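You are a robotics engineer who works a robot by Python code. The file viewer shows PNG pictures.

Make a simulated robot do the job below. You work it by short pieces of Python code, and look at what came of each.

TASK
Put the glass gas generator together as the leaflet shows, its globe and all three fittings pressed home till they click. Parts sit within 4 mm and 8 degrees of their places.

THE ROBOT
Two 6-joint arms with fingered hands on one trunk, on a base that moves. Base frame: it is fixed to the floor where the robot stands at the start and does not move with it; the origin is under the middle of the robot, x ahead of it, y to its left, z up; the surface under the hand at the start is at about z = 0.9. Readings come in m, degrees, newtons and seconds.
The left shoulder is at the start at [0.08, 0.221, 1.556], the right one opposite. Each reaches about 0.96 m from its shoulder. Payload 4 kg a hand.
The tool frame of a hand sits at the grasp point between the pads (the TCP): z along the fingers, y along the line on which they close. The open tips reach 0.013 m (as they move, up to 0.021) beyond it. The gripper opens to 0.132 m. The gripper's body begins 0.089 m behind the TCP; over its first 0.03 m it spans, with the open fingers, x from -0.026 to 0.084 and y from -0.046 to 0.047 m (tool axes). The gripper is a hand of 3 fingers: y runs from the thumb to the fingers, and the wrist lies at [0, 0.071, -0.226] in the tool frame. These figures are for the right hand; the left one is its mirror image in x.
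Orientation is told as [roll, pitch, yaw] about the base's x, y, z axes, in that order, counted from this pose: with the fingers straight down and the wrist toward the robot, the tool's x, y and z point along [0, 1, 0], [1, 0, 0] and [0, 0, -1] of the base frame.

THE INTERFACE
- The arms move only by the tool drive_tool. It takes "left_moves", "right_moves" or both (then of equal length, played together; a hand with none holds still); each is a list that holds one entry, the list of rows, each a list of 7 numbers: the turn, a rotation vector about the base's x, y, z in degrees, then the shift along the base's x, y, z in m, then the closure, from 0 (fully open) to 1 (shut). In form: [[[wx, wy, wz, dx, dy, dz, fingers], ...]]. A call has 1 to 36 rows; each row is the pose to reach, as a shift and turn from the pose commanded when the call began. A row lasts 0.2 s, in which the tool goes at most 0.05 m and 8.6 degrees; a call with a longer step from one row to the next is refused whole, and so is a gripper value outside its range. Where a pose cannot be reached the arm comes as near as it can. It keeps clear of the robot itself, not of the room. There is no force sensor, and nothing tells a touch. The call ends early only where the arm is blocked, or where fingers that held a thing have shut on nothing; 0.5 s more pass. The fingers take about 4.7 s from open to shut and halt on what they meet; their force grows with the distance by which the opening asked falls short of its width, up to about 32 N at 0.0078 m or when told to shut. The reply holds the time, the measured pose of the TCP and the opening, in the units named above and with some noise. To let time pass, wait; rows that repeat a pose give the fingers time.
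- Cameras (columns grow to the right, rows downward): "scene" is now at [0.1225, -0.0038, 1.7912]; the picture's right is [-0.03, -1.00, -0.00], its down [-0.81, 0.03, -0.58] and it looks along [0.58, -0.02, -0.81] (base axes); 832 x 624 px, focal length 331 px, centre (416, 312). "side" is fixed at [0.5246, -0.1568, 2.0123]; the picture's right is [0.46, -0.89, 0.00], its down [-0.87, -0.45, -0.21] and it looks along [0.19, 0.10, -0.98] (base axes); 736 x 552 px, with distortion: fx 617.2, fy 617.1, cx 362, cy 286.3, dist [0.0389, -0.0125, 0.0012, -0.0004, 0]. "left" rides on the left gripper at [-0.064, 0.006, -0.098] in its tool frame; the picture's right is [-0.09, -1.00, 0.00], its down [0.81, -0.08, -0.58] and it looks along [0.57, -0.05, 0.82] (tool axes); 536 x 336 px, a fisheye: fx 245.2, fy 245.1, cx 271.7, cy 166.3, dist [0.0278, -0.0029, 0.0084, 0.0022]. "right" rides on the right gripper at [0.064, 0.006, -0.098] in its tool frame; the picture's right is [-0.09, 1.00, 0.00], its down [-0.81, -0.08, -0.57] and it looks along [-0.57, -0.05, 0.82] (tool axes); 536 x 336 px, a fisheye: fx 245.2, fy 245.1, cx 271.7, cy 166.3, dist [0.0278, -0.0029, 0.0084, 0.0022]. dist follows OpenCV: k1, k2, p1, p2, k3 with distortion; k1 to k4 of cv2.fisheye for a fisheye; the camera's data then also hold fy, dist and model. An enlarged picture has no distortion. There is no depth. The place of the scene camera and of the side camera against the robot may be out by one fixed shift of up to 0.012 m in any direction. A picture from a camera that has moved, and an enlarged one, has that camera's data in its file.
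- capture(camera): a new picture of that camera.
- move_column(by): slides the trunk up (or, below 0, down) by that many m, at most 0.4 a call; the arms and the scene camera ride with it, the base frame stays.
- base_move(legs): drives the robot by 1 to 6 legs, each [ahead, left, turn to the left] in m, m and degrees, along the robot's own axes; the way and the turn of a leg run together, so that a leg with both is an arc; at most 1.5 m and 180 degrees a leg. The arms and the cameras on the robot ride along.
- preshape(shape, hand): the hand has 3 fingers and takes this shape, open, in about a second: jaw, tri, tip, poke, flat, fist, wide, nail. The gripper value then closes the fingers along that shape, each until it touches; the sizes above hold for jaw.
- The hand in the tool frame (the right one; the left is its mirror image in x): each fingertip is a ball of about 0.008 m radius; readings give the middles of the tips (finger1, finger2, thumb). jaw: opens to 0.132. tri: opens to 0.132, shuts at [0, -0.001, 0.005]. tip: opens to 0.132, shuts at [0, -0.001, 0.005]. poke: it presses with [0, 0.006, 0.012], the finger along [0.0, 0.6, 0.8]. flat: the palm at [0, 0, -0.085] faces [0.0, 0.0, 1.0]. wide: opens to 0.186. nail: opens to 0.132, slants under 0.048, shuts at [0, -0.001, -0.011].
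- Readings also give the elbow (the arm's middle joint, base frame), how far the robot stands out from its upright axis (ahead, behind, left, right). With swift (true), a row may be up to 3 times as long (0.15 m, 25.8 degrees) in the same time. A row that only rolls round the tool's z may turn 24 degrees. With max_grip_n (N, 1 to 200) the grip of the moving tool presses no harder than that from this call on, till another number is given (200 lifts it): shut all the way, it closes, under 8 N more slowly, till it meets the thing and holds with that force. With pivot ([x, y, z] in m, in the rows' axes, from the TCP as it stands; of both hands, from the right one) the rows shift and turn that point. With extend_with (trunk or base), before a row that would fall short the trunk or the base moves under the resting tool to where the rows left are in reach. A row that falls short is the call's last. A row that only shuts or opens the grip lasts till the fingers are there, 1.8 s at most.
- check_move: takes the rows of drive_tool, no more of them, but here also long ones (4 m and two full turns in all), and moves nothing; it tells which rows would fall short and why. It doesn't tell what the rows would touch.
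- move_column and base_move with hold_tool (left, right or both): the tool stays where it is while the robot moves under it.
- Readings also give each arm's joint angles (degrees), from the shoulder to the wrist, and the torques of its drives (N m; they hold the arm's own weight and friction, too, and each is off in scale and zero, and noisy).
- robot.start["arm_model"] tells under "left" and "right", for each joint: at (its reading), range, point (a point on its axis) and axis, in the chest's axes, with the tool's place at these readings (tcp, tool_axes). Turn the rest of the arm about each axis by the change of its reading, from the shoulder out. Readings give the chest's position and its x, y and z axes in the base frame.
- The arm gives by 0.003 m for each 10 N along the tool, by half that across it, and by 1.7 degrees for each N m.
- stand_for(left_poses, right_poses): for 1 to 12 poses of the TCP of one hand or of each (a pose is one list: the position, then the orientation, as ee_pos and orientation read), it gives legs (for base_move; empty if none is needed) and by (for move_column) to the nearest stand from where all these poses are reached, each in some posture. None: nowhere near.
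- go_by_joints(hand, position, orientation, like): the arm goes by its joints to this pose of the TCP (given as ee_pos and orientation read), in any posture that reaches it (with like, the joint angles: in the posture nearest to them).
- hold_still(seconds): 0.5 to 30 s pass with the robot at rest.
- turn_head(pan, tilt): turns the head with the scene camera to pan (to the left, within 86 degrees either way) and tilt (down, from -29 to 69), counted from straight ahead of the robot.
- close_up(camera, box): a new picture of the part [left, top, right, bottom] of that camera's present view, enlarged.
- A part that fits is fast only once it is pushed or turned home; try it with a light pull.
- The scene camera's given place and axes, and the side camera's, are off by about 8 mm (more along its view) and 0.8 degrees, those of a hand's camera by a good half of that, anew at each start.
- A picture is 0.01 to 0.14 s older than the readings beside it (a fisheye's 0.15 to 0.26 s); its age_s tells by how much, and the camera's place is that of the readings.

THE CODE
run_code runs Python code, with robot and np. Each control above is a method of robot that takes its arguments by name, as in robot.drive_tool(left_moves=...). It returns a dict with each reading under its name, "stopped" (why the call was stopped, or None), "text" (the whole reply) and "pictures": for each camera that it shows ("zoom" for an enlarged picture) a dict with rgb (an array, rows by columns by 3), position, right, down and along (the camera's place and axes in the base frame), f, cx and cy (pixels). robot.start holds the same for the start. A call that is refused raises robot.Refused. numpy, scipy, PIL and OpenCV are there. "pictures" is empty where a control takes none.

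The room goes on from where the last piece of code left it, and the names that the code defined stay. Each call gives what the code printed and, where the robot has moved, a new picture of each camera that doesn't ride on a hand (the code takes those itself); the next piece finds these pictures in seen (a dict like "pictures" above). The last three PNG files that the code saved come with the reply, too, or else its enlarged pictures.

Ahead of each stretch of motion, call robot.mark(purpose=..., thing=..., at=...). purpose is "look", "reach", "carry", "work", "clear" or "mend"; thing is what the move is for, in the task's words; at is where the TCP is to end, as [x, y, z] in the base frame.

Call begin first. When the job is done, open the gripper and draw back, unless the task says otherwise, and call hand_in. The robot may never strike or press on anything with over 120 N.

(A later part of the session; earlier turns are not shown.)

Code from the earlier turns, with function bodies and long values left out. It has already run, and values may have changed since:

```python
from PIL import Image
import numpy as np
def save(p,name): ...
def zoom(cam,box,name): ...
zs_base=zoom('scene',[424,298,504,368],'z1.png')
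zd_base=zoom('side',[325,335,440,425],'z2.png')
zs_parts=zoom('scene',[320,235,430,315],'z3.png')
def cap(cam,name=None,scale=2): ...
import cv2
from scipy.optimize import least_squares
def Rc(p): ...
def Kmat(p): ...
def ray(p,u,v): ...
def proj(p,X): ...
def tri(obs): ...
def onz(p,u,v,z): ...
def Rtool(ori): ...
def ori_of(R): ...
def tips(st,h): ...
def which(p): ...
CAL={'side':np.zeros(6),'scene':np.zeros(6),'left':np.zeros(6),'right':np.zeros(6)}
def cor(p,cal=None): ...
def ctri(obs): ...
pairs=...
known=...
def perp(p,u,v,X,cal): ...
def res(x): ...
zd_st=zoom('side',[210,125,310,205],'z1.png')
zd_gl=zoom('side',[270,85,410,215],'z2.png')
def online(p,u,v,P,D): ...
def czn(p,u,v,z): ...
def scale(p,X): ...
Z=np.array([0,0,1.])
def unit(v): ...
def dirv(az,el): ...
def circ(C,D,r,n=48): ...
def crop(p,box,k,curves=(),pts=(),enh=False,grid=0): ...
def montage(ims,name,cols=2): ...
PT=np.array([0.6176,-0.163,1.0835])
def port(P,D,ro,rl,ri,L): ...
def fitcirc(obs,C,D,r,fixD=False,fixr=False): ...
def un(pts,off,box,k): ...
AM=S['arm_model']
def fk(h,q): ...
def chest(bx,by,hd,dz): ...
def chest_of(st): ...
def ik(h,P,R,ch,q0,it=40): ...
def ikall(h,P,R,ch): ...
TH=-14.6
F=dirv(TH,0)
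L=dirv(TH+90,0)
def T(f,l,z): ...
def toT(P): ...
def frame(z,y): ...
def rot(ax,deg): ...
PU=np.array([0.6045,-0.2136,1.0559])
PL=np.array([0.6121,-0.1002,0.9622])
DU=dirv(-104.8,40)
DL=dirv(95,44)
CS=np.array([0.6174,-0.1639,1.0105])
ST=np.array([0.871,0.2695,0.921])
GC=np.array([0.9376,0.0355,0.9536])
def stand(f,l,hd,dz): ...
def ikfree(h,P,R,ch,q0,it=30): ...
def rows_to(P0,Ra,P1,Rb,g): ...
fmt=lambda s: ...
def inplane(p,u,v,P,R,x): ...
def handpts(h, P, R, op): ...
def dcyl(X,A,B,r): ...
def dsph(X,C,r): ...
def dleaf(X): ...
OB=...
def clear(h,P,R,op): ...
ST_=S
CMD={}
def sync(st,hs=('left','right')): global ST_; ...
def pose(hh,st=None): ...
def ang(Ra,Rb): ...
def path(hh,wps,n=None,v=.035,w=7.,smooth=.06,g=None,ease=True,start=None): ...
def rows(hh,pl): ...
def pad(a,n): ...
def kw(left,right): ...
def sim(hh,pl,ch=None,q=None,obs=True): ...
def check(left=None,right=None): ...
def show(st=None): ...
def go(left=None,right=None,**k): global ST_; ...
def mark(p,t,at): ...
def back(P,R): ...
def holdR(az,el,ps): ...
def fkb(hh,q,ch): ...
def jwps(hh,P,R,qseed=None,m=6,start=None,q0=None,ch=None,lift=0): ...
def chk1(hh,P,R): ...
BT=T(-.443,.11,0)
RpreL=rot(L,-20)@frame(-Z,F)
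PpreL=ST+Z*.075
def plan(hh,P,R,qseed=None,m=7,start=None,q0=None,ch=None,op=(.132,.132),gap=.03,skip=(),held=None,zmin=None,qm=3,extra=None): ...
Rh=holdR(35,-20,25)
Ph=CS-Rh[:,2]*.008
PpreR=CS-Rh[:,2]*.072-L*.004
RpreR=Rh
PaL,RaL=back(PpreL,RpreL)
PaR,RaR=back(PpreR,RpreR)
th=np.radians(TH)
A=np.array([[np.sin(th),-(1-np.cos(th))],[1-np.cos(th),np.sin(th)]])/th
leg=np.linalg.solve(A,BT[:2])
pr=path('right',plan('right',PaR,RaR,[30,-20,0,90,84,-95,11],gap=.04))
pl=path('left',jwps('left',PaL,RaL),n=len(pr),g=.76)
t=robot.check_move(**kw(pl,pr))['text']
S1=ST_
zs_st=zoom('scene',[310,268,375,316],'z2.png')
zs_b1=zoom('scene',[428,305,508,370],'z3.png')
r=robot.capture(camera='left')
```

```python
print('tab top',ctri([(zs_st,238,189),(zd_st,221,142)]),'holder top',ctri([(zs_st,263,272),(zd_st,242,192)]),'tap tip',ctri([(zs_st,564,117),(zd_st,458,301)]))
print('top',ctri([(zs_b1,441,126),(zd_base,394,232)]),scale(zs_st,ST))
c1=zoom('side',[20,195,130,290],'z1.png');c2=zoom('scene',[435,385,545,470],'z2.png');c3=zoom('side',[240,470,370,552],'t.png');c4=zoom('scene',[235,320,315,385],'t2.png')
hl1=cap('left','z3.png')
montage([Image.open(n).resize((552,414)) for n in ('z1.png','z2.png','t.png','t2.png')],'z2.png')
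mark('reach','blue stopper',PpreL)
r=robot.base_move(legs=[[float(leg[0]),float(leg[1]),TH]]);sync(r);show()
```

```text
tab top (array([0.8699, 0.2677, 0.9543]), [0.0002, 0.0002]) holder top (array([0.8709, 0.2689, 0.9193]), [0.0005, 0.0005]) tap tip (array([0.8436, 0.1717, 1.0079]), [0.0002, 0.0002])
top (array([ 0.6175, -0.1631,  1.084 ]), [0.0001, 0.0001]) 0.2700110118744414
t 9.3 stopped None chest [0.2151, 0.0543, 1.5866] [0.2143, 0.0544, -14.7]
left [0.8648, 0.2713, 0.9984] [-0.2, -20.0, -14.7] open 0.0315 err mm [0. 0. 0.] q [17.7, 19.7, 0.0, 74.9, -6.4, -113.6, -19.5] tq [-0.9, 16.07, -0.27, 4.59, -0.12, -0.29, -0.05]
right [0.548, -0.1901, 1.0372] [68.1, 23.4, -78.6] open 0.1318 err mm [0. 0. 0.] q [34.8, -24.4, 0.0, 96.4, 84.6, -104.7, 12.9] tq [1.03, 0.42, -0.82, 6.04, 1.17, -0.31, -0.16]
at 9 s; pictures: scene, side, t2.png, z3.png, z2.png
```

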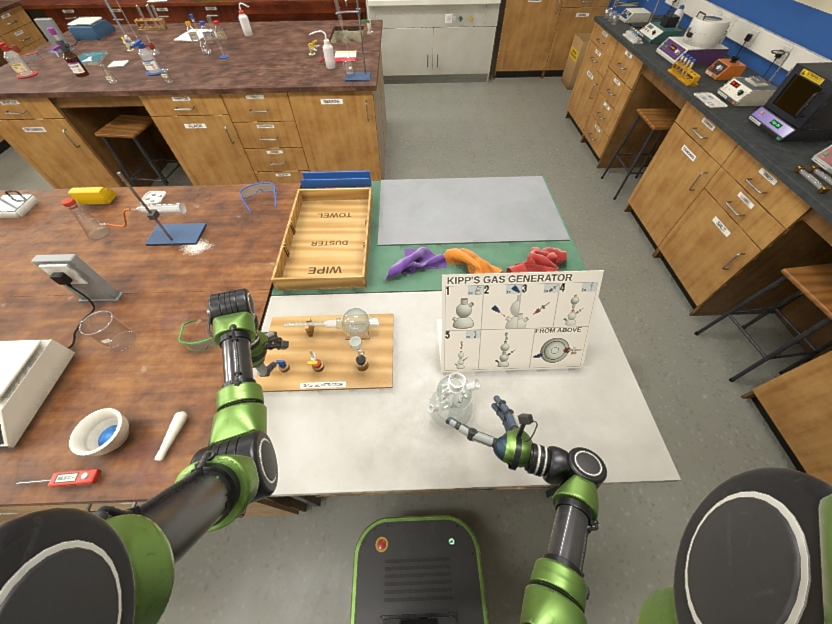

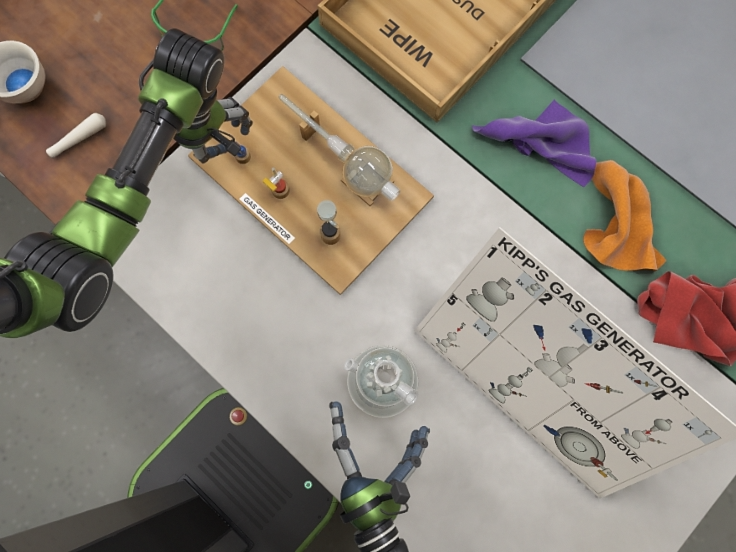

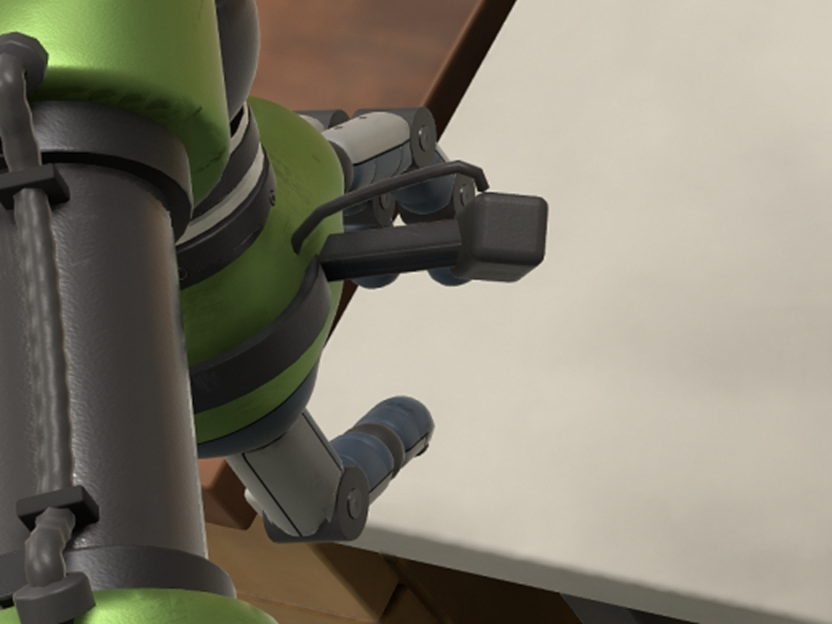

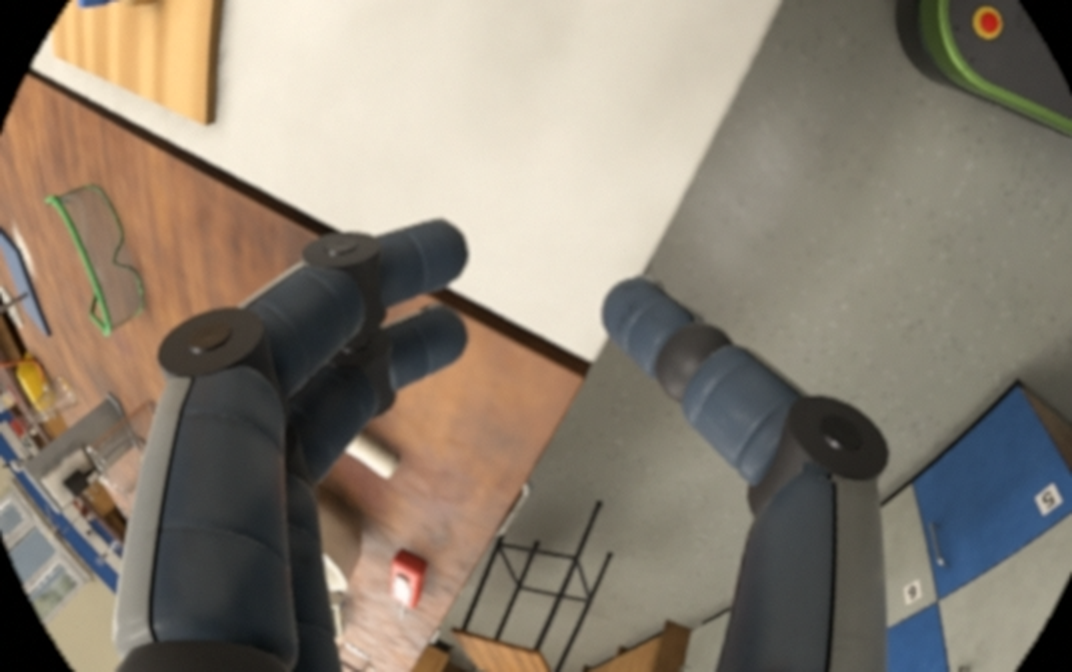

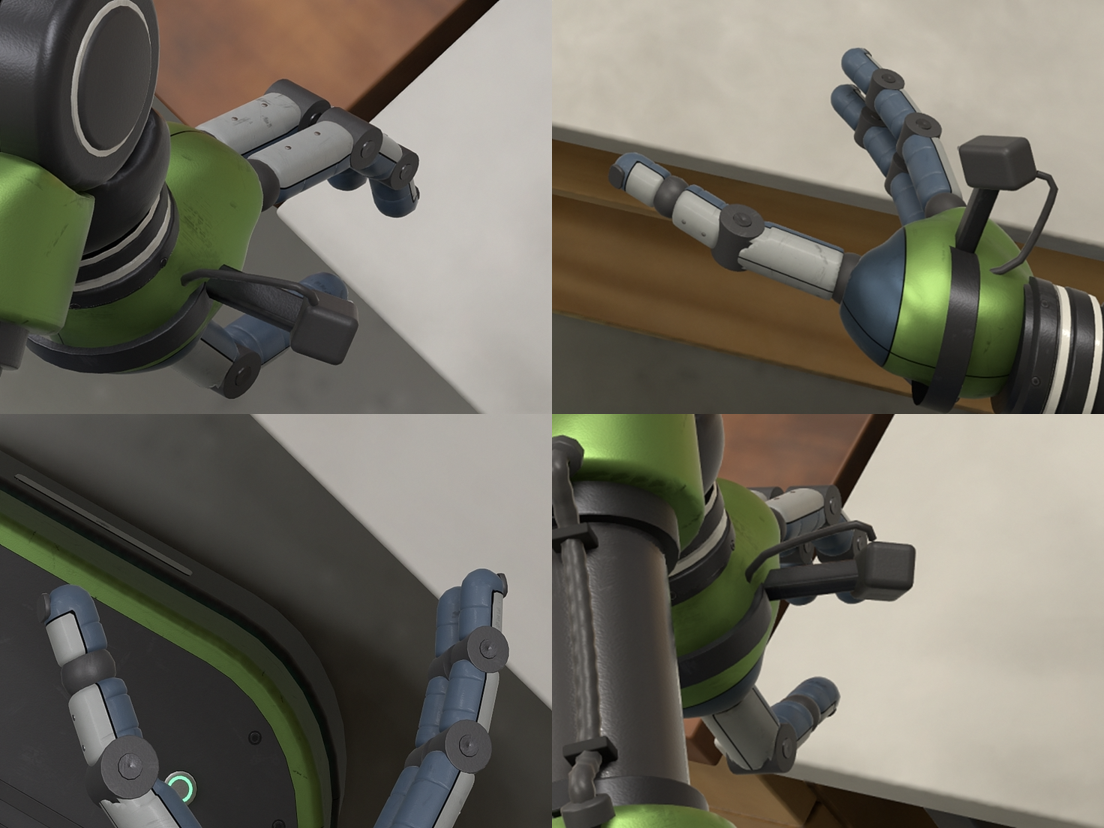

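```python
S2=ST_
def zoomh(hh,box,name):
    p=zoom(hh,box,name);p['cam']=hh;p['pose']=pose(hh);p['tips']=np.array(ST_[hh+'_fingertips']);return p
s2v=zoom('scene',[420,365,525,445],'z1.png')
d2v=zoom('side',[310,340,450,470],'z2.png')
s2p=zoom('scene',[262,310,382,400],'z3.png')
print({k:v for k,v in s2v.items() if k!='rgb'})
print('pred',proj(cor(s2v),[PT,PU,PL]));print(proj(cor(s2v),tips(S2,'right')));print(proj(cor(d2v),tips(S2,'right')))
print(proj(cor(s2p),[[0.7927,0.2312,0.9069],[0.7603,0.1054,0.9069],[0.8436,0.1717,1.008],[0.8105,0.0466,1.05]]))
```

```text
{'position': array([0.3276, 0.0217, 1.8212]), 'right': array([-0.2858, -0.9583,  0.0003]), 'down': array([-0.7764,  0.2313, -0.5863]), 'along': array([ 0.5618, -0.1678, -0.8101]), 'f': 2584.7, 'cx': -24.7, 'cy': -413.4, 'age_s': 0.036}
pred [[289.9275 113.8085]
 [450.8915 145.7998]
 [ 82.9083 333.4522]]
[[604.9873 252.2947]
 [589.1249 315.6839]
 [245.9591 429.2552]]
[[561.4665 386.9314]
 [525.8155 406.1035]
 [185.39   289.2919]]
[[259.886  539.3061]
 [575.7999 527.9744]
 [328.3358 278.4272]
 [641.4261 214.2592]]
at 9 s; pictures: z1.png, z2.png, z3.png
```

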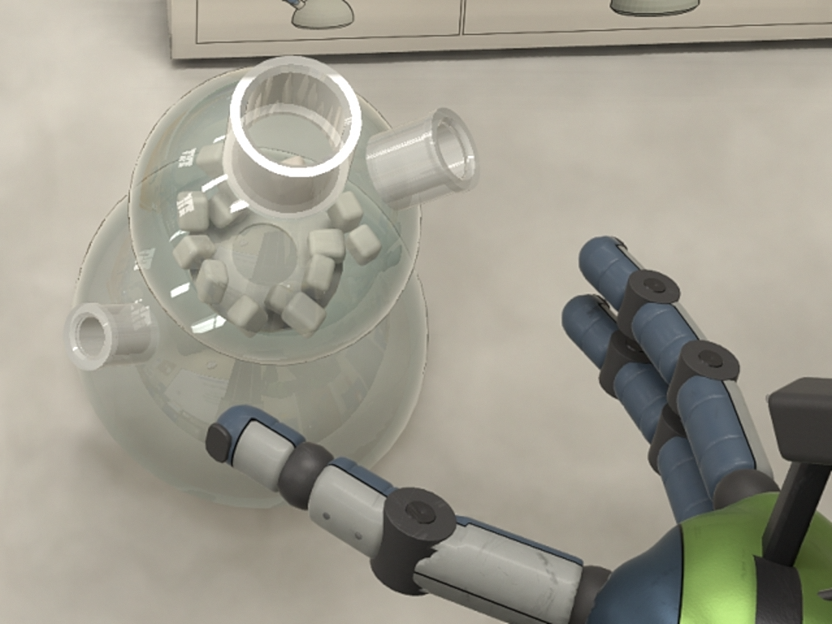

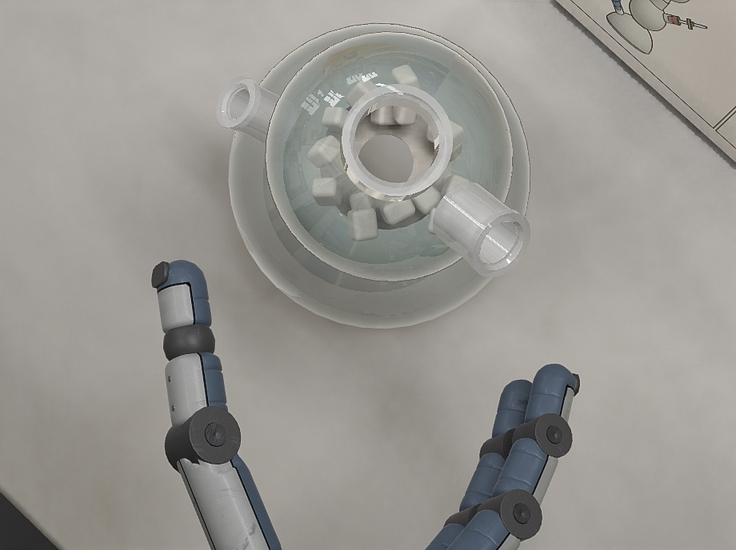

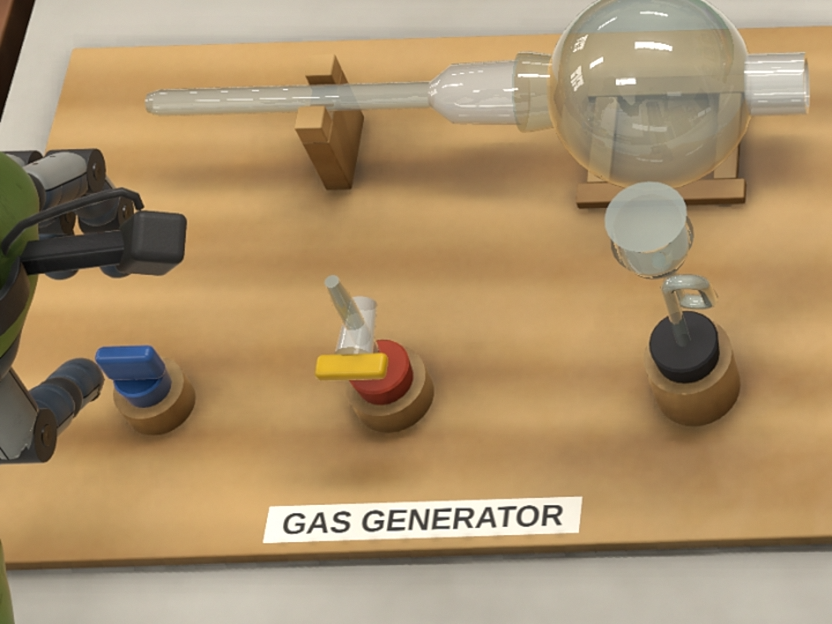

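```python
h2l=zoomh('left',[150,20,390,220],'z1.png')
h2r=zoomh('right',[120,0,440,220],'z2.png')
hr=cap('right','z3.png');hr['cam']='right'
print({k:v for k,v in h2l.items() if k!='rgb'},h2l['rgb'].shape)
print(proj(h2l,tips(S2,'left')),proj(h2l,ST+Z*.033))
```

```text
{'position': array([0.8214, 0.2168, 1.0933]), 'right': array([-0.9284,  0.1484, -0.3407]), 'down': array([-0.0508,  0.8577,  0.5117]), 'along': array([ 0.3681,  0.4923, -0.7887]), 'f': 445.6, 'cx': 272.3, 'cy': 378.0, 'age_s': 0.219, 'cam': 'left', 'pose': (array([0.8648, 0.2713, 0.9984]), array([[ 0.2549,  0.9089,  0.3299],
       [ 0.967 , -0.2385, -0.0902],
       [-0.0033,  0.342 , -0.9397]])), 'tips': array([[-0.0117,  0.0245,  0.0044],
       [ 0.0122,  0.0237,  0.0053],
       [ 0.0001, -0.0248,  0.0031]])} (536, 536, 3)
[[181.0752 307.454 ]
 [186.5049 381.7738]
 [363.2608 363.9103]] [298.9976 295.2979]
at 9 s; pictures: z1.png, z2.png, z3.png
```

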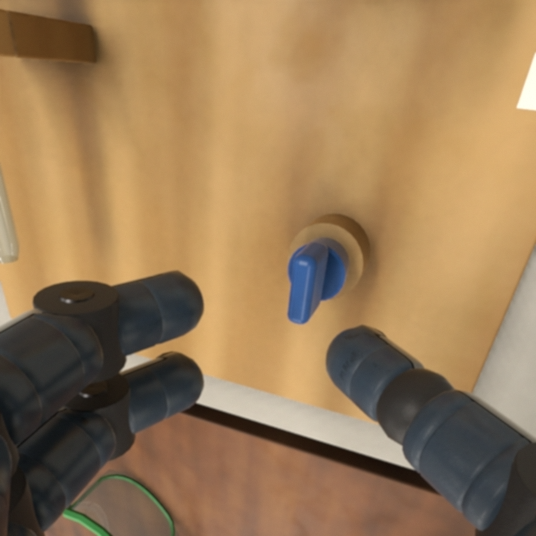

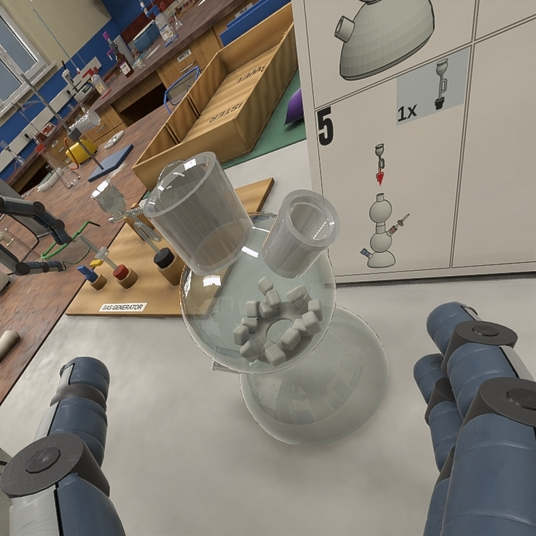

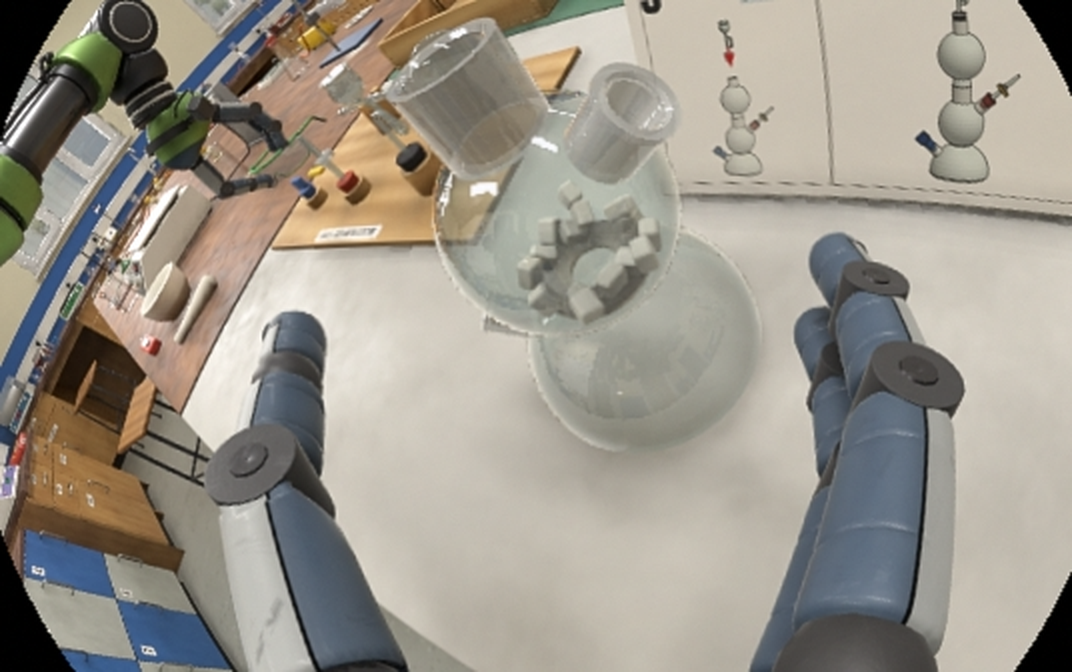

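```python
LM={n:list(o) for n,o in zip(['lab_nl','lab_nr','lab_fl','lab_fr','top','up','low','taptip','funtop','grey','leaf','board','b1','b2'],pairs)}
LM['up']=[(zs_base,*proj(cor(zs_base),PU)),(zd_base,*proj(cor(zd_base),PU))];LM['low']=[(zs_base,*proj(cor(zs_base),PL)),(zd_base,*proj(cor(zd_base),PL))]
def add(n,p,u,v): LM.setdefault(n,[]).append((p,u,v))
for n,p,u,v in [('top',s2v,296,116),('up',s2v,456,149),('low',s2v,90,336),('top',zs_b1,441,126),('lab_nl',s2p,262,543),('lab_nr',s2p,579,532),('lab_fl',s2p,268,506),('lab_fr',s2p,582,496),
 ('taptip',s2p,332,283),('funtop',s2p,646,216),('tab',s2p,125,352),('tab',zs_st,238,188),('tab',zd_st,220,143),('tab',h2l,301,287),('sth',h2l,326,257),('sth',zd_st,242,191),('sth',zs_st,263,272),('lab_fl',h2l,517,107),('lab_fl',zs_st,400,482),('lab_nl',zs_st,379,529),('taptip',zs_st,564,117),
 ('stem',s2p,147,102),('stem',zs_parts,115,125),('stem',zd_gl,115,46),('up',h2r,310,217),('lab_nl',hr,313/2,241/2),('lab_nr',hr,378/2,238/2),('board',hr,580/2,46/2)]: add(n,p,u,v)
T1L,T1R,T2L,T2R=tips(S1,'left'),tips(S1,'right'),tips(S2,'left'),tips(S2,'right')
KN=list(known)+[(s2v,604,261,T2R[0],.0008),(s2v,586,319,T2R[1],.0008),(s2v,243,431,T2R[2],.001),(d2v,553,385,T2R[0],.0008),(d2v,520,400,T2R[1],.001),(d2v,182,283,T2R[2],.0008),
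 (h2l,170,302,T2L[0],.0006),(h2l,175,380,T2L[1],.0006),(h2l,358,357,T2L[2],.0006),(h2r,455,327,T2R[0],.0007),(h2r,437,376,T2R[1],.0007),(h2r,85,381,T2R[2],.0007),
 (c3,93,259,T1R[2],.001),(c3,643,233,T1R[0],.001),(c2,460,95,T1R[0],.001),(c2,445,151,T1R[1],.001),(c2,119,256,T1R[2],.0015),(c1,528,261,T1L[0],.001),(c4,405,424,T1L[2],.001)]
def bundle():
    names=list(LM);cams=['side','scene','left','right']
    pre={}
    def camray(p,u,v):
        k=(id(p),u,v)
        if k not in pre: R=Rc(p);pre[k]=(R,R.T@ray(p,u,v)[1])
        return pre[k]
    def rs(x):
        cal={c_:(x[6*i:6*i+3],cv2.Rodrigues(x[6*i+3:6*i+6])[0]) for i,c_ in enumerate(cams)};P=x[24:].reshape(-1,3);r=[]
        def pe(p,u,v,X):
            R,dc=camray(p,u,v);t,Q=cal[which(p)];w=Q.T@(R.T@(X-p['position'])-t);dist=w@dc;return (w-dc*dist)[:2],dist
        for n,X in zip(names,P):
            for o in LM[n]:
                w,dist=pe(*o,X);r+=list(w/np.hypot(1.2*dist/o[0]['f'],.0004))
        for p,u,v,X,s_ in KN: r+=list(pe(p,u,v,X)[0]/s_)
        r+=list((P[:4,2]-P[:4,2].mean())/.0003);r.append((P[names.index('board'),2]-P[0,2])/.0007)
        for i,c_ in enumerate(cams): r+=list(x[6*i:6*i+3]/(.01 if i<2 else .004))+list(x[6*i+3:6*i+6]/np.radians(.6 if i<2 else .4))
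        return np.array(r)
    s=least_squares(rs,np.r_[np.concatenate([CAL[c_] for c_ in cams]),np.array([ctri(LM[n])[0] for n in names]).ravel()],loss='soft_l1',f_scale=1.5)
    for i,c_ in enumerate(cams): CAL[c_]=s.x[6*i:6*i+6];print(c_,CAL[c_][:3]*1000,np.degrees(CAL[c_][3:]))
    print('rms',np.sqrt(np.mean(s.fun**2)))
    return dict(zip(names,s.x[24:].reshape(-1,3)))
W=bundle()
for n in W: print(n,W[n],ctri(LM[n])[1])
print([np.round(perp(p,u,v,X,CAL)*1000,1).tolist() for p,u,v,X,_ in KN])
def ball(p,C,r): return circ(C,np.array(C)-cor(p)['position'],r,24)
montage([crop(h2l,(100,180,420,440),1.8,[ball(h2l,X,.008) for X in T2L]),crop(h2r,(30,140,530,450),1.2,[ball(h2r,X,.008) for X in T2R]+[circ(W['top'],Z,.02),circ(W['up'],DU,.013),circ(W['low'],DL,.011)]),
crop(s2v,(180,210,680,480),1.2,[ball(s2v,X,.008) for X in T2R]),crop(d2v,(120,230,620,480),1.2,[ball(d2v,X,.008) for X in T2R])],'z1.png')
```

```text
side [12.1299 -5.0688  2.4902] [ 0.2163 -0.0329 -0.489 ]
scene [ 5.4293  0.9567 17.4698] [-0.304  -0.3053  0.2491]
left [2.1523 0.8224 3.7827] [-0.0181 -0.0891 -0.0525]
right [-5.2132 -4.8865 -1.9208] [ 0.0426 -0.0856 -0.0941]
rms 0.6820221517222518
lab_nl [0.7904 0.2306 0.911 ] [0.0002, 0.001, 0.0003, 0.0006, 0.0005]
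lab_nr [0.7579 0.1046 0.9109] [0.0006, 0.0002, 0.0005, 0.0002]
lab_fl [0.8057 0.2267 0.911 ] [0.0004, 0.0004, 0.0004, 0.0002, 0.0002]
lab_fr [0.7727 0.1011 0.911 ] [0.0001, 0.0001, 0.0003]
top [ 0.6165 -0.1643  1.087 ] [0.0007, 0.0004, 0.0009, 0.0004]
up [ 0.6033 -0.2148  1.0589] [0.0007, 0.0004, 0.0008, 0.0001]
low [ 0.6105 -0.1014  0.9657] [0.0009, 0.0003, 0.001]
taptip [0.8414 0.1702 1.012 ] [0.0003, 0.0002, 0.0005, 0.0001]
funtop [0.8087 0.0449 1.0536] [0.0003, 0.0003, 0.0005]
grey [ 1.3096 -0.1129  0.9031] [0.0007, 0.0007]
leaf [ 0.8678 -0.2103  1.1659] [0.0005, 0.0005]
board [ 0.9683 -0.0891  0.9109] [0.0006, 0.0007, 0.0005]
b1 [0.1476 0.1355 0.2534] [0.0009, 0.0009]
b2 [ 0.1486 -0.1345  0.2497] [0.0001, 0.0001]
tab [0.8662 0.2657 0.9605] [0.0005, 0.0002, 0.0003, 0.0003]
sth [0.8676 0.2673 0.9247] [0.0006, 0.0009, 0.0004]
stem [0.9914 0.2498 0.9571] [0.0004, 0.0003, 0.0005]
[[1.0, -1.7], [1.6, 1.2], [0.3, -1.1], [1.2, 1.1], [0.5, -1.2], [-0.2, -1.8], [-1.7, -0.5], [-1.7, -0.5], [-1.2, 0.9], [-0.6, -2.1], [-0.0, -0.7], [0.0, 0.4], [2.1, -0.8], [1.3, 0.7], [0.2, 0.6], [-0.0, -0.1], [0.5, -0.4], [0.2, 0.9], [-0.3, -0.9], [0.2, 0.7], [-0.1, -0.0], [-0.2, 0.7], [1.0, -0.3], [0.3, 0.0], [0.5, 1.0], [1.5, 2.0], [-0.1, -1.7], [-2.0, 1.0]]
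at 9 s; pictures: z1.png
```

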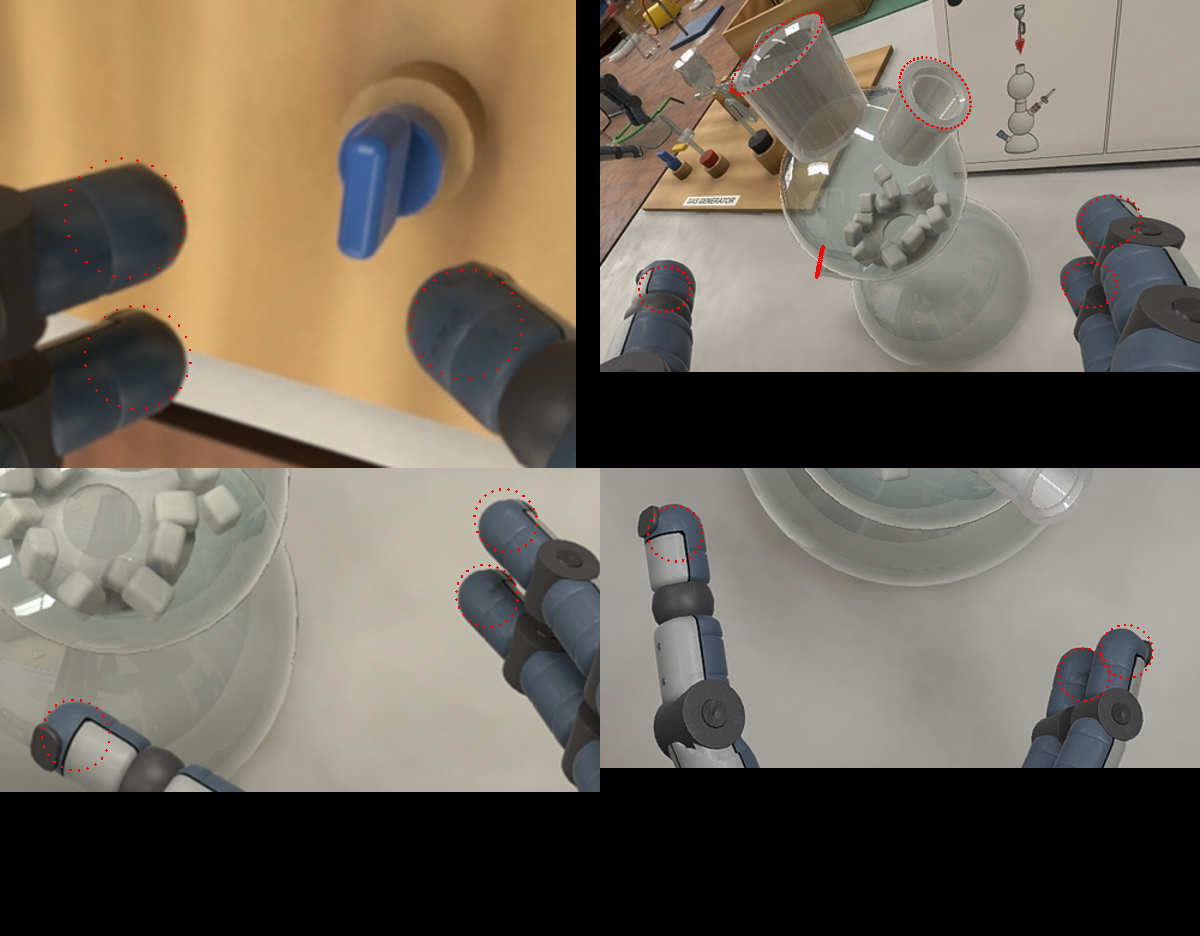

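```python
def handpts(h,P,R,op):
    sx=1 if h=='right' else -1; yt=op/2+.008; out=[]
    for x,sg in ((.012,1),(-.012,1),(0,-1)):
        ch_=np.array([[x,sg*.028,-.091],[x,sg*(.055 if sg>0 else .05),-.05],[x,sg*(yt*.45+.032),-.018],[x,sg*yt,.005]])
        for i,rr in enumerate((.012,.011,.008)):
            for t in np.linspace(0,1,5): out.append([*(ch_[i]*(1-t)+ch_[i+1]*t),rr])
    for y in (-.018,0,.018):
        for z in (-.113,-.125): out.append([0,y,z,.03])
    for t in np.linspace(0,1,4): out.append([0,.071*t,-.14-.086*t,.035+.015*t])
    out.append([sx*.072,.006,-.11,.02]);out.append([sx*.045,.005,-.115,.012])
    o=np.array(out);return o[:,:3]@R.T+P,o[:,3]
def fitsph(obs,C,r,fixr=False):
    def rs(x): return [np.linalg.norm(np.cross(x[:3]-o,d))-(r if fixr else x[3]) for p,uv in obs for o,d in [ray(cor(p),*w) for w in uv]]
    s=least_squares(rs,np.r_[C,r]);return s.x,np.std(s.fun)
print(ctri([(zs_base,457,266),(zd_base,383,256),(s2v,275,215)]))
print(fitsph([(h2r,[(179,295),(195,343),(265,375),(320,345),(336,290)]),(zd_base,[(205,256),(383,76),(562,256),(383,436)])],CS,.047))
print('collar top',ctri([(zs_st,253,250),(h2l,318,271),(zd_st,233,175)]))
print('tab ends',ctri([(zs_st,200,185),(h2l,298,319),(zd_st,191,119)]),ctri([(zs_st,277,193),(h2l,304,256),(zd_st,249,169)]))
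PT,PU,PL=W['top'],W['up'],W['low'];CS=np.array([0.6162,-0.1648,1.0135]);V=np.r_[CS[:2],0]
ST=np.array([0.867,0.2665,0.925]);TP=np.array([0.8416,0.1701,0.925]);FU=np.array([0.8086,0.0449,0.94]);GC=GC+[-.0025,-.0013,.004]
Rv=frame(-Z,F);Ph=CS-Rh[:,2]*.003-Rh[:,1]*.0006
pl=path('left',jwps('left',ST+Z*.048,Rv,m=4),v=.012,w=3)
pr=path('right',[(Ph,Rh)],n=len(pl))
print(np.array([p[0] for p in pl]))
check(pl,pr)
```

```text
(array([ 0.616 , -0.1649,  1.0121]), [0.0005, 0.0004, 0.0008])
(array([ 0.6166, -0.1648,  1.0108,  0.0467]), np.float64(0.0002203094329076541))
collar top (array([0.8684, 0.2689, 0.9332]), [0.001, 0.0008, 0.0003])
tab ends (array([0.8689, 0.2767, 0.9596]), [0.0006, 0.0007, 0.0002]) (array([0.8637, 0.2554, 0.9611]), [0.0003, 0.0006, 0.0003])
[[0.866  0.2711 0.9959]
 [0.8685 0.2707 0.9904]
 [0.8709 0.2702 0.9849]
 [0.8723 0.2697 0.9806]
 [0.8731 0.2691 0.977 ]
 [0.8728 0.2685 0.9746]
 [0.872  0.2679 0.973 ]
 [0.8701 0.2673 0.9727]
 [0.868  0.2667 0.9729]
 [0.867  0.2665 0.973 ]]
left 10 margins [2, 2, 2, 2, 2, 2, 2, 2, 2, 2] maxdq 5 q [  15.   40.    0.   34.  -10. -113.  -15.]
  clear {'sphere': 368, 'dome': 384, 'neck': 386, 'uport': 431, 'lport': 371, 'leaf': 375, 'table': 51, 'tap': 54, 'funnel': 121, 'globe': 62}
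right 10 margins [12, 13, 15, 17, 19, 21, 23, 24, 26, 26] maxdq 2 q [ 18. -17.   0.  87.  90. -89.  11.]
  clear {'sphere': 11, 'dome': 22, 'neck': 28, 'uport': 22, 'lport': 62, 'leaf': 101, 'table': 58, 'tap': 333, 'funnel': 222, 'globe': 310}
every row is in reach
left fingertips at the last pose, as now bent (base frame): [[0.888, 0.248, 0.968], [0.894, 0.272, 0.968], [0.844, 0.272, 0.969]]
right fingertips at the last pose, as now bent (base frame): [[0.638, -0.233, 0.993], [0.627, -0.226, 0.973], [0.605, -0.096, 1.042]]
at 9 s; pictures: scene, side
```

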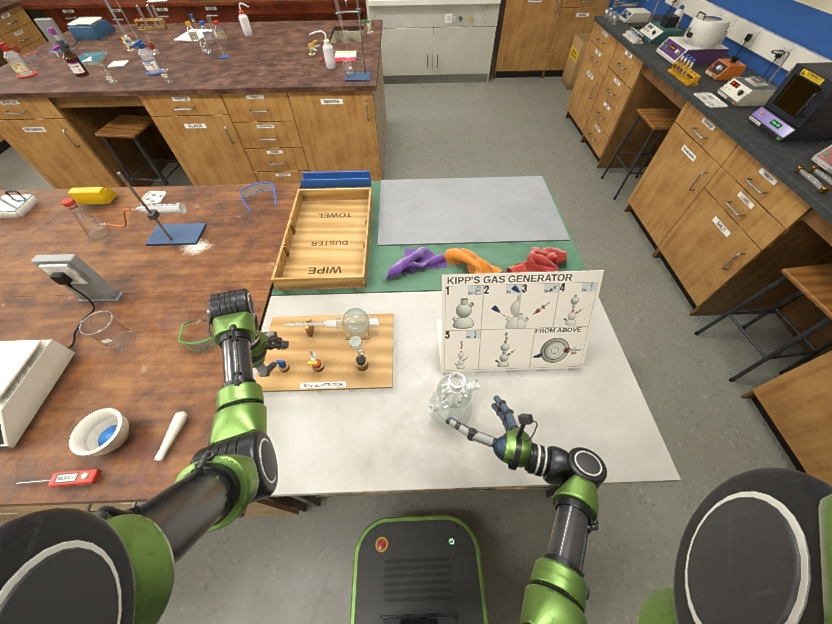

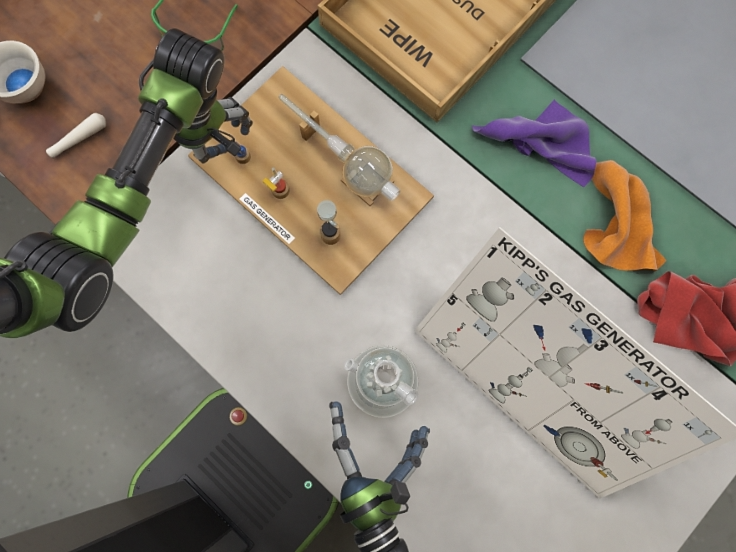

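```python
CS=np.array([0.6164,-0.1648,1.0115])
mark('reach','blue stopper',ST+Z*.025)
pl=path('left',jwps('left',ST+Z*.046-F*.001,Rv,m=4)+[(ST+Z*.03-F*.001,Rv)],v=.012,w=3)
sim('left',pl);t=robot.check_move(**kw(pl,None))['text'];print(t)
if 'fall short' not in t: go(pl)
S3=ST_
h3=zoomh('left',[215,90,335,200],'z1.png')
s3=zoom('scene',[255,335,320,385],'z2.png');d3=zoom('side',[195,115,285,185],'z3.png')
print(ST_['left_fingertips'])
```

```text
left 11 margins [2, 2, 2, 2, 2, 2, 2, 2, 3, 3, 2] maxdq 5 q [  15.   44.    0.   24.  -10. -107.  -14.]
  clear {'sphere': 368, 'dome': 377, 'neck': 386, 'uport': 431, 'lport': 368, 'leaf': 374, 'table': 35, 'tap': 37, 'funnel': 119, 'globe': 58}
every row is in reach
left fingertips at the last pose, as now bent (base frame): [[0.887, 0.249, 0.95], [0.893, 0.272, 0.95], [0.843, 0.273, 0.951]]
t 11.9 stopped None chest [0.2182, 0.0537, 1.5853] [0.2143, 0.0544, -14.7]
left [0.8668, 0.2663, 0.9549] [0.0, -0.1, -14.4] open 0.0315 err mm [ 0.8 -0.5 -0.1] q [14.9, 40.3, 0.0, 31.5, -9.9, -110.4, -14.9] tq [-0.6, 20.15, -0.46, 3.01, -0.13, -0.54, -0.06]
right [0.5495, -0.1894, 1.0371] [68.0, 23.4, -78.6] open 0.1318 err mm [ 1.5  0.7 -0.1] q [34.9, -24.4, 0.0, 96.4, 84.6, -104.7, 12.9] tq [1.25, -0.23, -0.81, 6.26, 1.08, -0.39, -0.17]
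[[-0.0117, 0.0245, 0.0044], [0.0122, 0.0237, 0.0053], [0.0001, -0.0248, 0.0031]]
at 12 s; pictures: scene, side, z1.png, z2.png, z3.png
```

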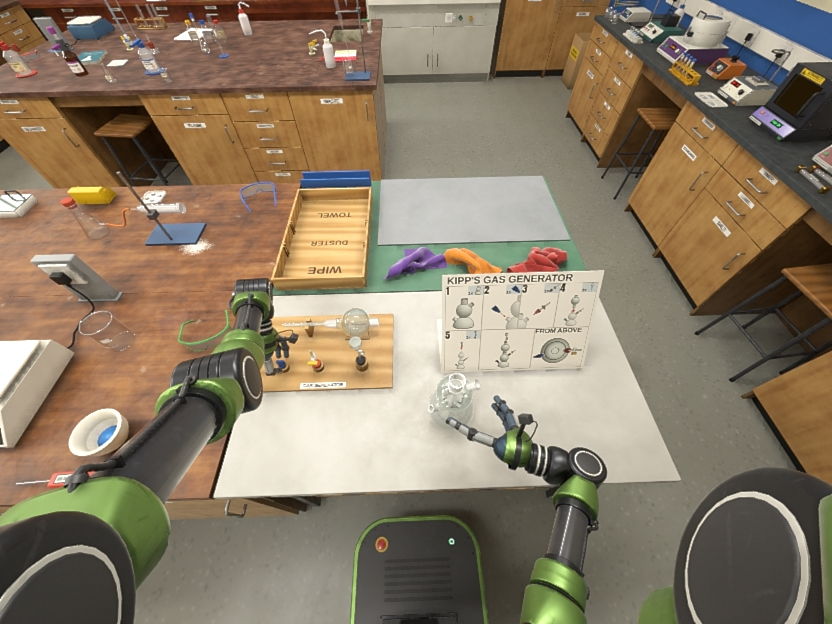

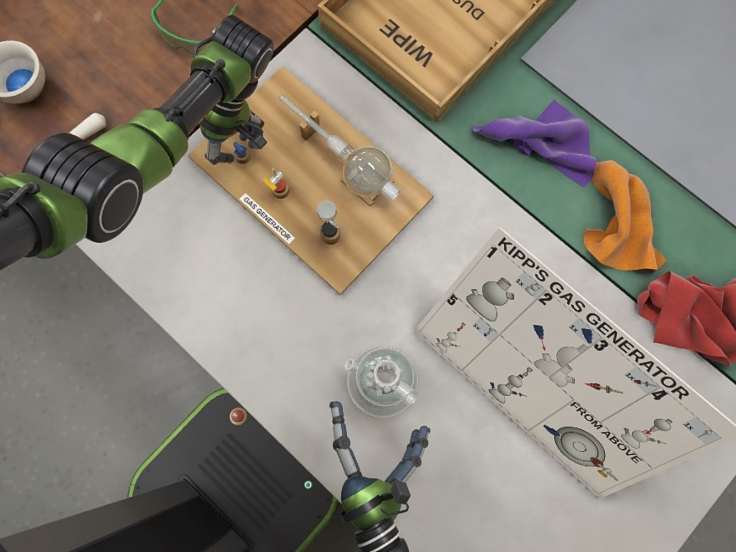

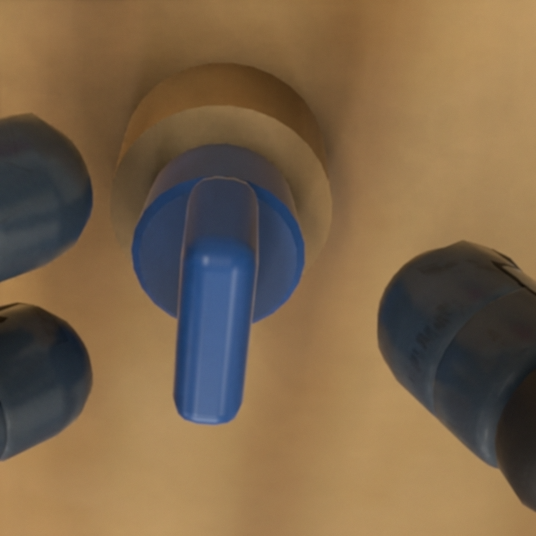

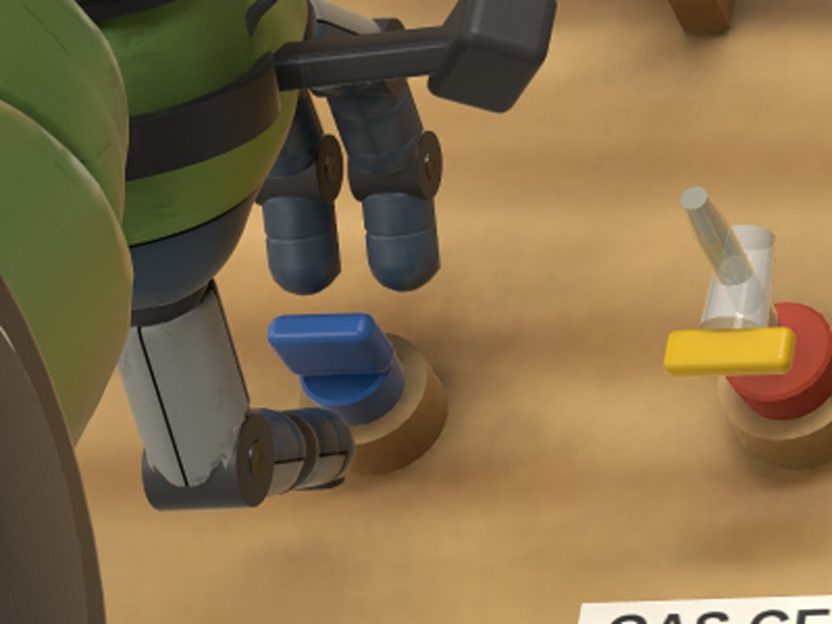

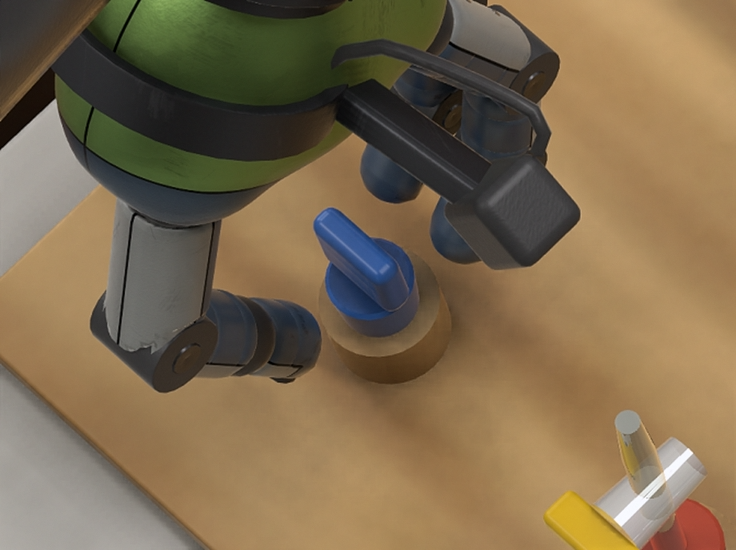

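```python
def inT(hh,X,st=None): P,R=pose(hh,st);return (np.array(X)-P)@R
P3,R3=pose('left')
nomt=lambda st,hh:pose(hh,st)[0]+np.array([[(-1 if hh=='left' else 1)*.012,st[hh+'_opening']/2+.008,.005],[(1 if hh=='left' else -1)*.012,st[hh+'_opening']/2+.008,.005],[0,-st[hh+'_opening']/2-.009,.004]])@pose(hh,st)[1].T
T3=nomt(S3,'left')
for n,o in [('tab',[(h3,212,340),(s3,322,324),(d3,354,245)]),('col',[(h3,218,251),(s3,346,371),(d3,370,279)]),('sth',[(h3,221,198),(s3,367,390),(d3,379,299)]),('f1',[(s3,403,255),(d3,461,233),(h3,18,190)]),('f2',[(s3,303,259),(d3,391,172),(h3,25,371)])]:
    X,e_=ctri(o);print(n,X,inT('left',X)*1000,e_)
    if n in('tab','col','sth'):
        for q in o: add(n,*q)
add('taptip',s3,694,198);add('taptip',d3,627,422)
KN+=[(s3,403,255,T3[0],.0006),(s3,303,259,T3[1],.0006),(d3,461,233,T3[0],.0006),(d3,391,172,T3[1],.0006),(d3,286,340,T3[2],.001),(h3,18,190,T3[0],.0005),(h3,25,371,T3[1],.0005),(h3,461,325,T3[2],.0005)]
W=bundle()
for n in ('tab','col','sth','top','up','low','taptip','funtop','lab_nl'): print(n,W[n],inT('left',W[n])*1000,ctri(LM[n])[1])
```

```text
tab [0.8686 0.2672 0.9563] [ 1.3184  1.5662 -1.4081] [0.0016, 0.0008, 0.0016]
col [0.8698 0.2697 0.932 ] [ 3.9995  2.0639 22.9495] [0.0012, 0.0007, 0.0009]
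sth [0.8696 0.2684 0.9212] [ 2.7706  2.1246 33.654 ] [0.0007, 0.0008, 0.0012]
f1 [0.885  0.2492 0.9512] [-12.0381  21.8887   3.7166] [0.0005, 0.0018, 0.0022]
f2 [0.8902 0.271  0.9522] [10.3703 21.5314  2.7517] [0.0004, 0.0017, 0.0021]
side [11.5012 -3.4589  0.8612] [ 0.3286  0.0511 -0.338 ]
scene [ 6.8562 -0.7787 17.5357] [-0.3882 -0.3716  0.3736]
left [ 3.9017 -0.4753  4.918 ] [-0.2748 -0.9055 -0.4328]
right [-5.4557 -4.9079 -1.9073] [ 0.055   0.048  -0.0234]
rms 0.7840241360467293
tab [0.8691 0.2664 0.9577] [ 0.631   2.2336 -2.843 ] [0.0002, 0.0005, 0.0006, 0.0013, 0.0007, 0.0003, 0.0002]
col [0.8706 0.269  0.933 ] [ 3.5761  2.9812 21.8682] [0.0003, 0.0003, 0.0003]
sth [0.8704 0.2678 0.9223] [ 2.3391  3.0599 32.5781] [0.0013, 0.0012, 0.0003, 0.0005, 0.0003, 0.0007]
top [ 0.6167 -0.1647  1.0871] [-479.6498 -134.8322 -132.3947] [0.0007, 0.0004, 0.0007, 0.0004]
up [ 0.6034 -0.2151  1.059 ] [-531.8091 -135.2622 -104.3505] [0.0006, 0.0005, 0.0006, 0.0002]
low [ 0.6111 -0.1016  0.965 ] [-419.9251 -156.1857  -10.4211] [0.0008, 0.0003, 0.0009]
taptip [0.8437 0.1703 1.0106] [-98.7341   1.5597 -55.6595] [0.0003, 0.0002, 0.0006, 0.0, 0.0001, 0.0002]
funtop [0.8102 0.0445 1.0526] [-228.8645    0.499   -97.7444] [0.0002, 0.0003, 0.0004]
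lab_nl [0.7926 0.2311 0.9092] [-52.5745 -63.1807  45.5613] [0.0003, 0.0014, 0.0005, 0.0007, 0.0008]
at 12 s; pictures: none, as the robot has not moved
```

```python
P=CMD['left'][0]+F*.0023+L*.0026-Z*.0055
pl=path('left',[(P,Rv)],n=3)
pl[1][2]=.80;pl[2][2]=.84
pl+=[[P,Rv,1.0]]
t=robot.check_move(**kw(pl,None))['text'];print(t)
mark('reach','blue stopper',P)
if 'fall short' not in t: go(pl,max_grip_n=25)
S4=ST_
h4=zoomh('left',[205,80,345,200],'z1.png')
s4=zoom('scene',[255,335,320,385],'z2.png');d4=zoom('side',[195,115,285,185],'z3.png')
print(ST_['left_fingertips'],{k:h3[k] for k in ('f','cx','cy')},{k:h4[k] for k in ('f','cx','cy')})
```

```text
every row is in reach
left fingertips at the last pose, as now bent (base frame): [[0.89, 0.251, 0.944], [0.896, 0.274, 0.944], [0.846, 0.275, 0.945]]
t 14.3 stopped None chest [0.2178, 0.0537, 1.5853] [0.2143, 0.0544, -14.7]
left [0.8696, 0.2682, 0.9478] [0.0, -0.1, -14.4] open 0.0045 err mm [ 0.7 -0.5 -1.7] q [15.0, 43.1, 0.0, 25.2, -9.8, -107.0, -14.3] tq [-0.63, 20.44, -0.62, 3.0, -0.09, -0.41, -0.09]
right [0.5493, -0.1895, 1.0371] [68.0, 23.4, -78.6] open 0.1318 err mm [ 1.3  0.6 -0.1] q [34.9, -24.4, 0.0, 96.4, 84.6, -104.7, 12.9] tq [1.16, 0.07, -0.8, 6.34, 1.06, -0.36, -0.17]
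[[-0.0125, 0.0096, 0.0046], [0.0115, 0.0094, 0.0049], [0.0006, -0.0105, 0.0034]] {'f': 1042.5, 'cx': 252.6, 'cy': 365.3} {'f': 879.2, 'cx': 254.4, 'cy': 371.1}
at 14 s; pictures: scene, side, z1.png, z2.png, z3.png
```

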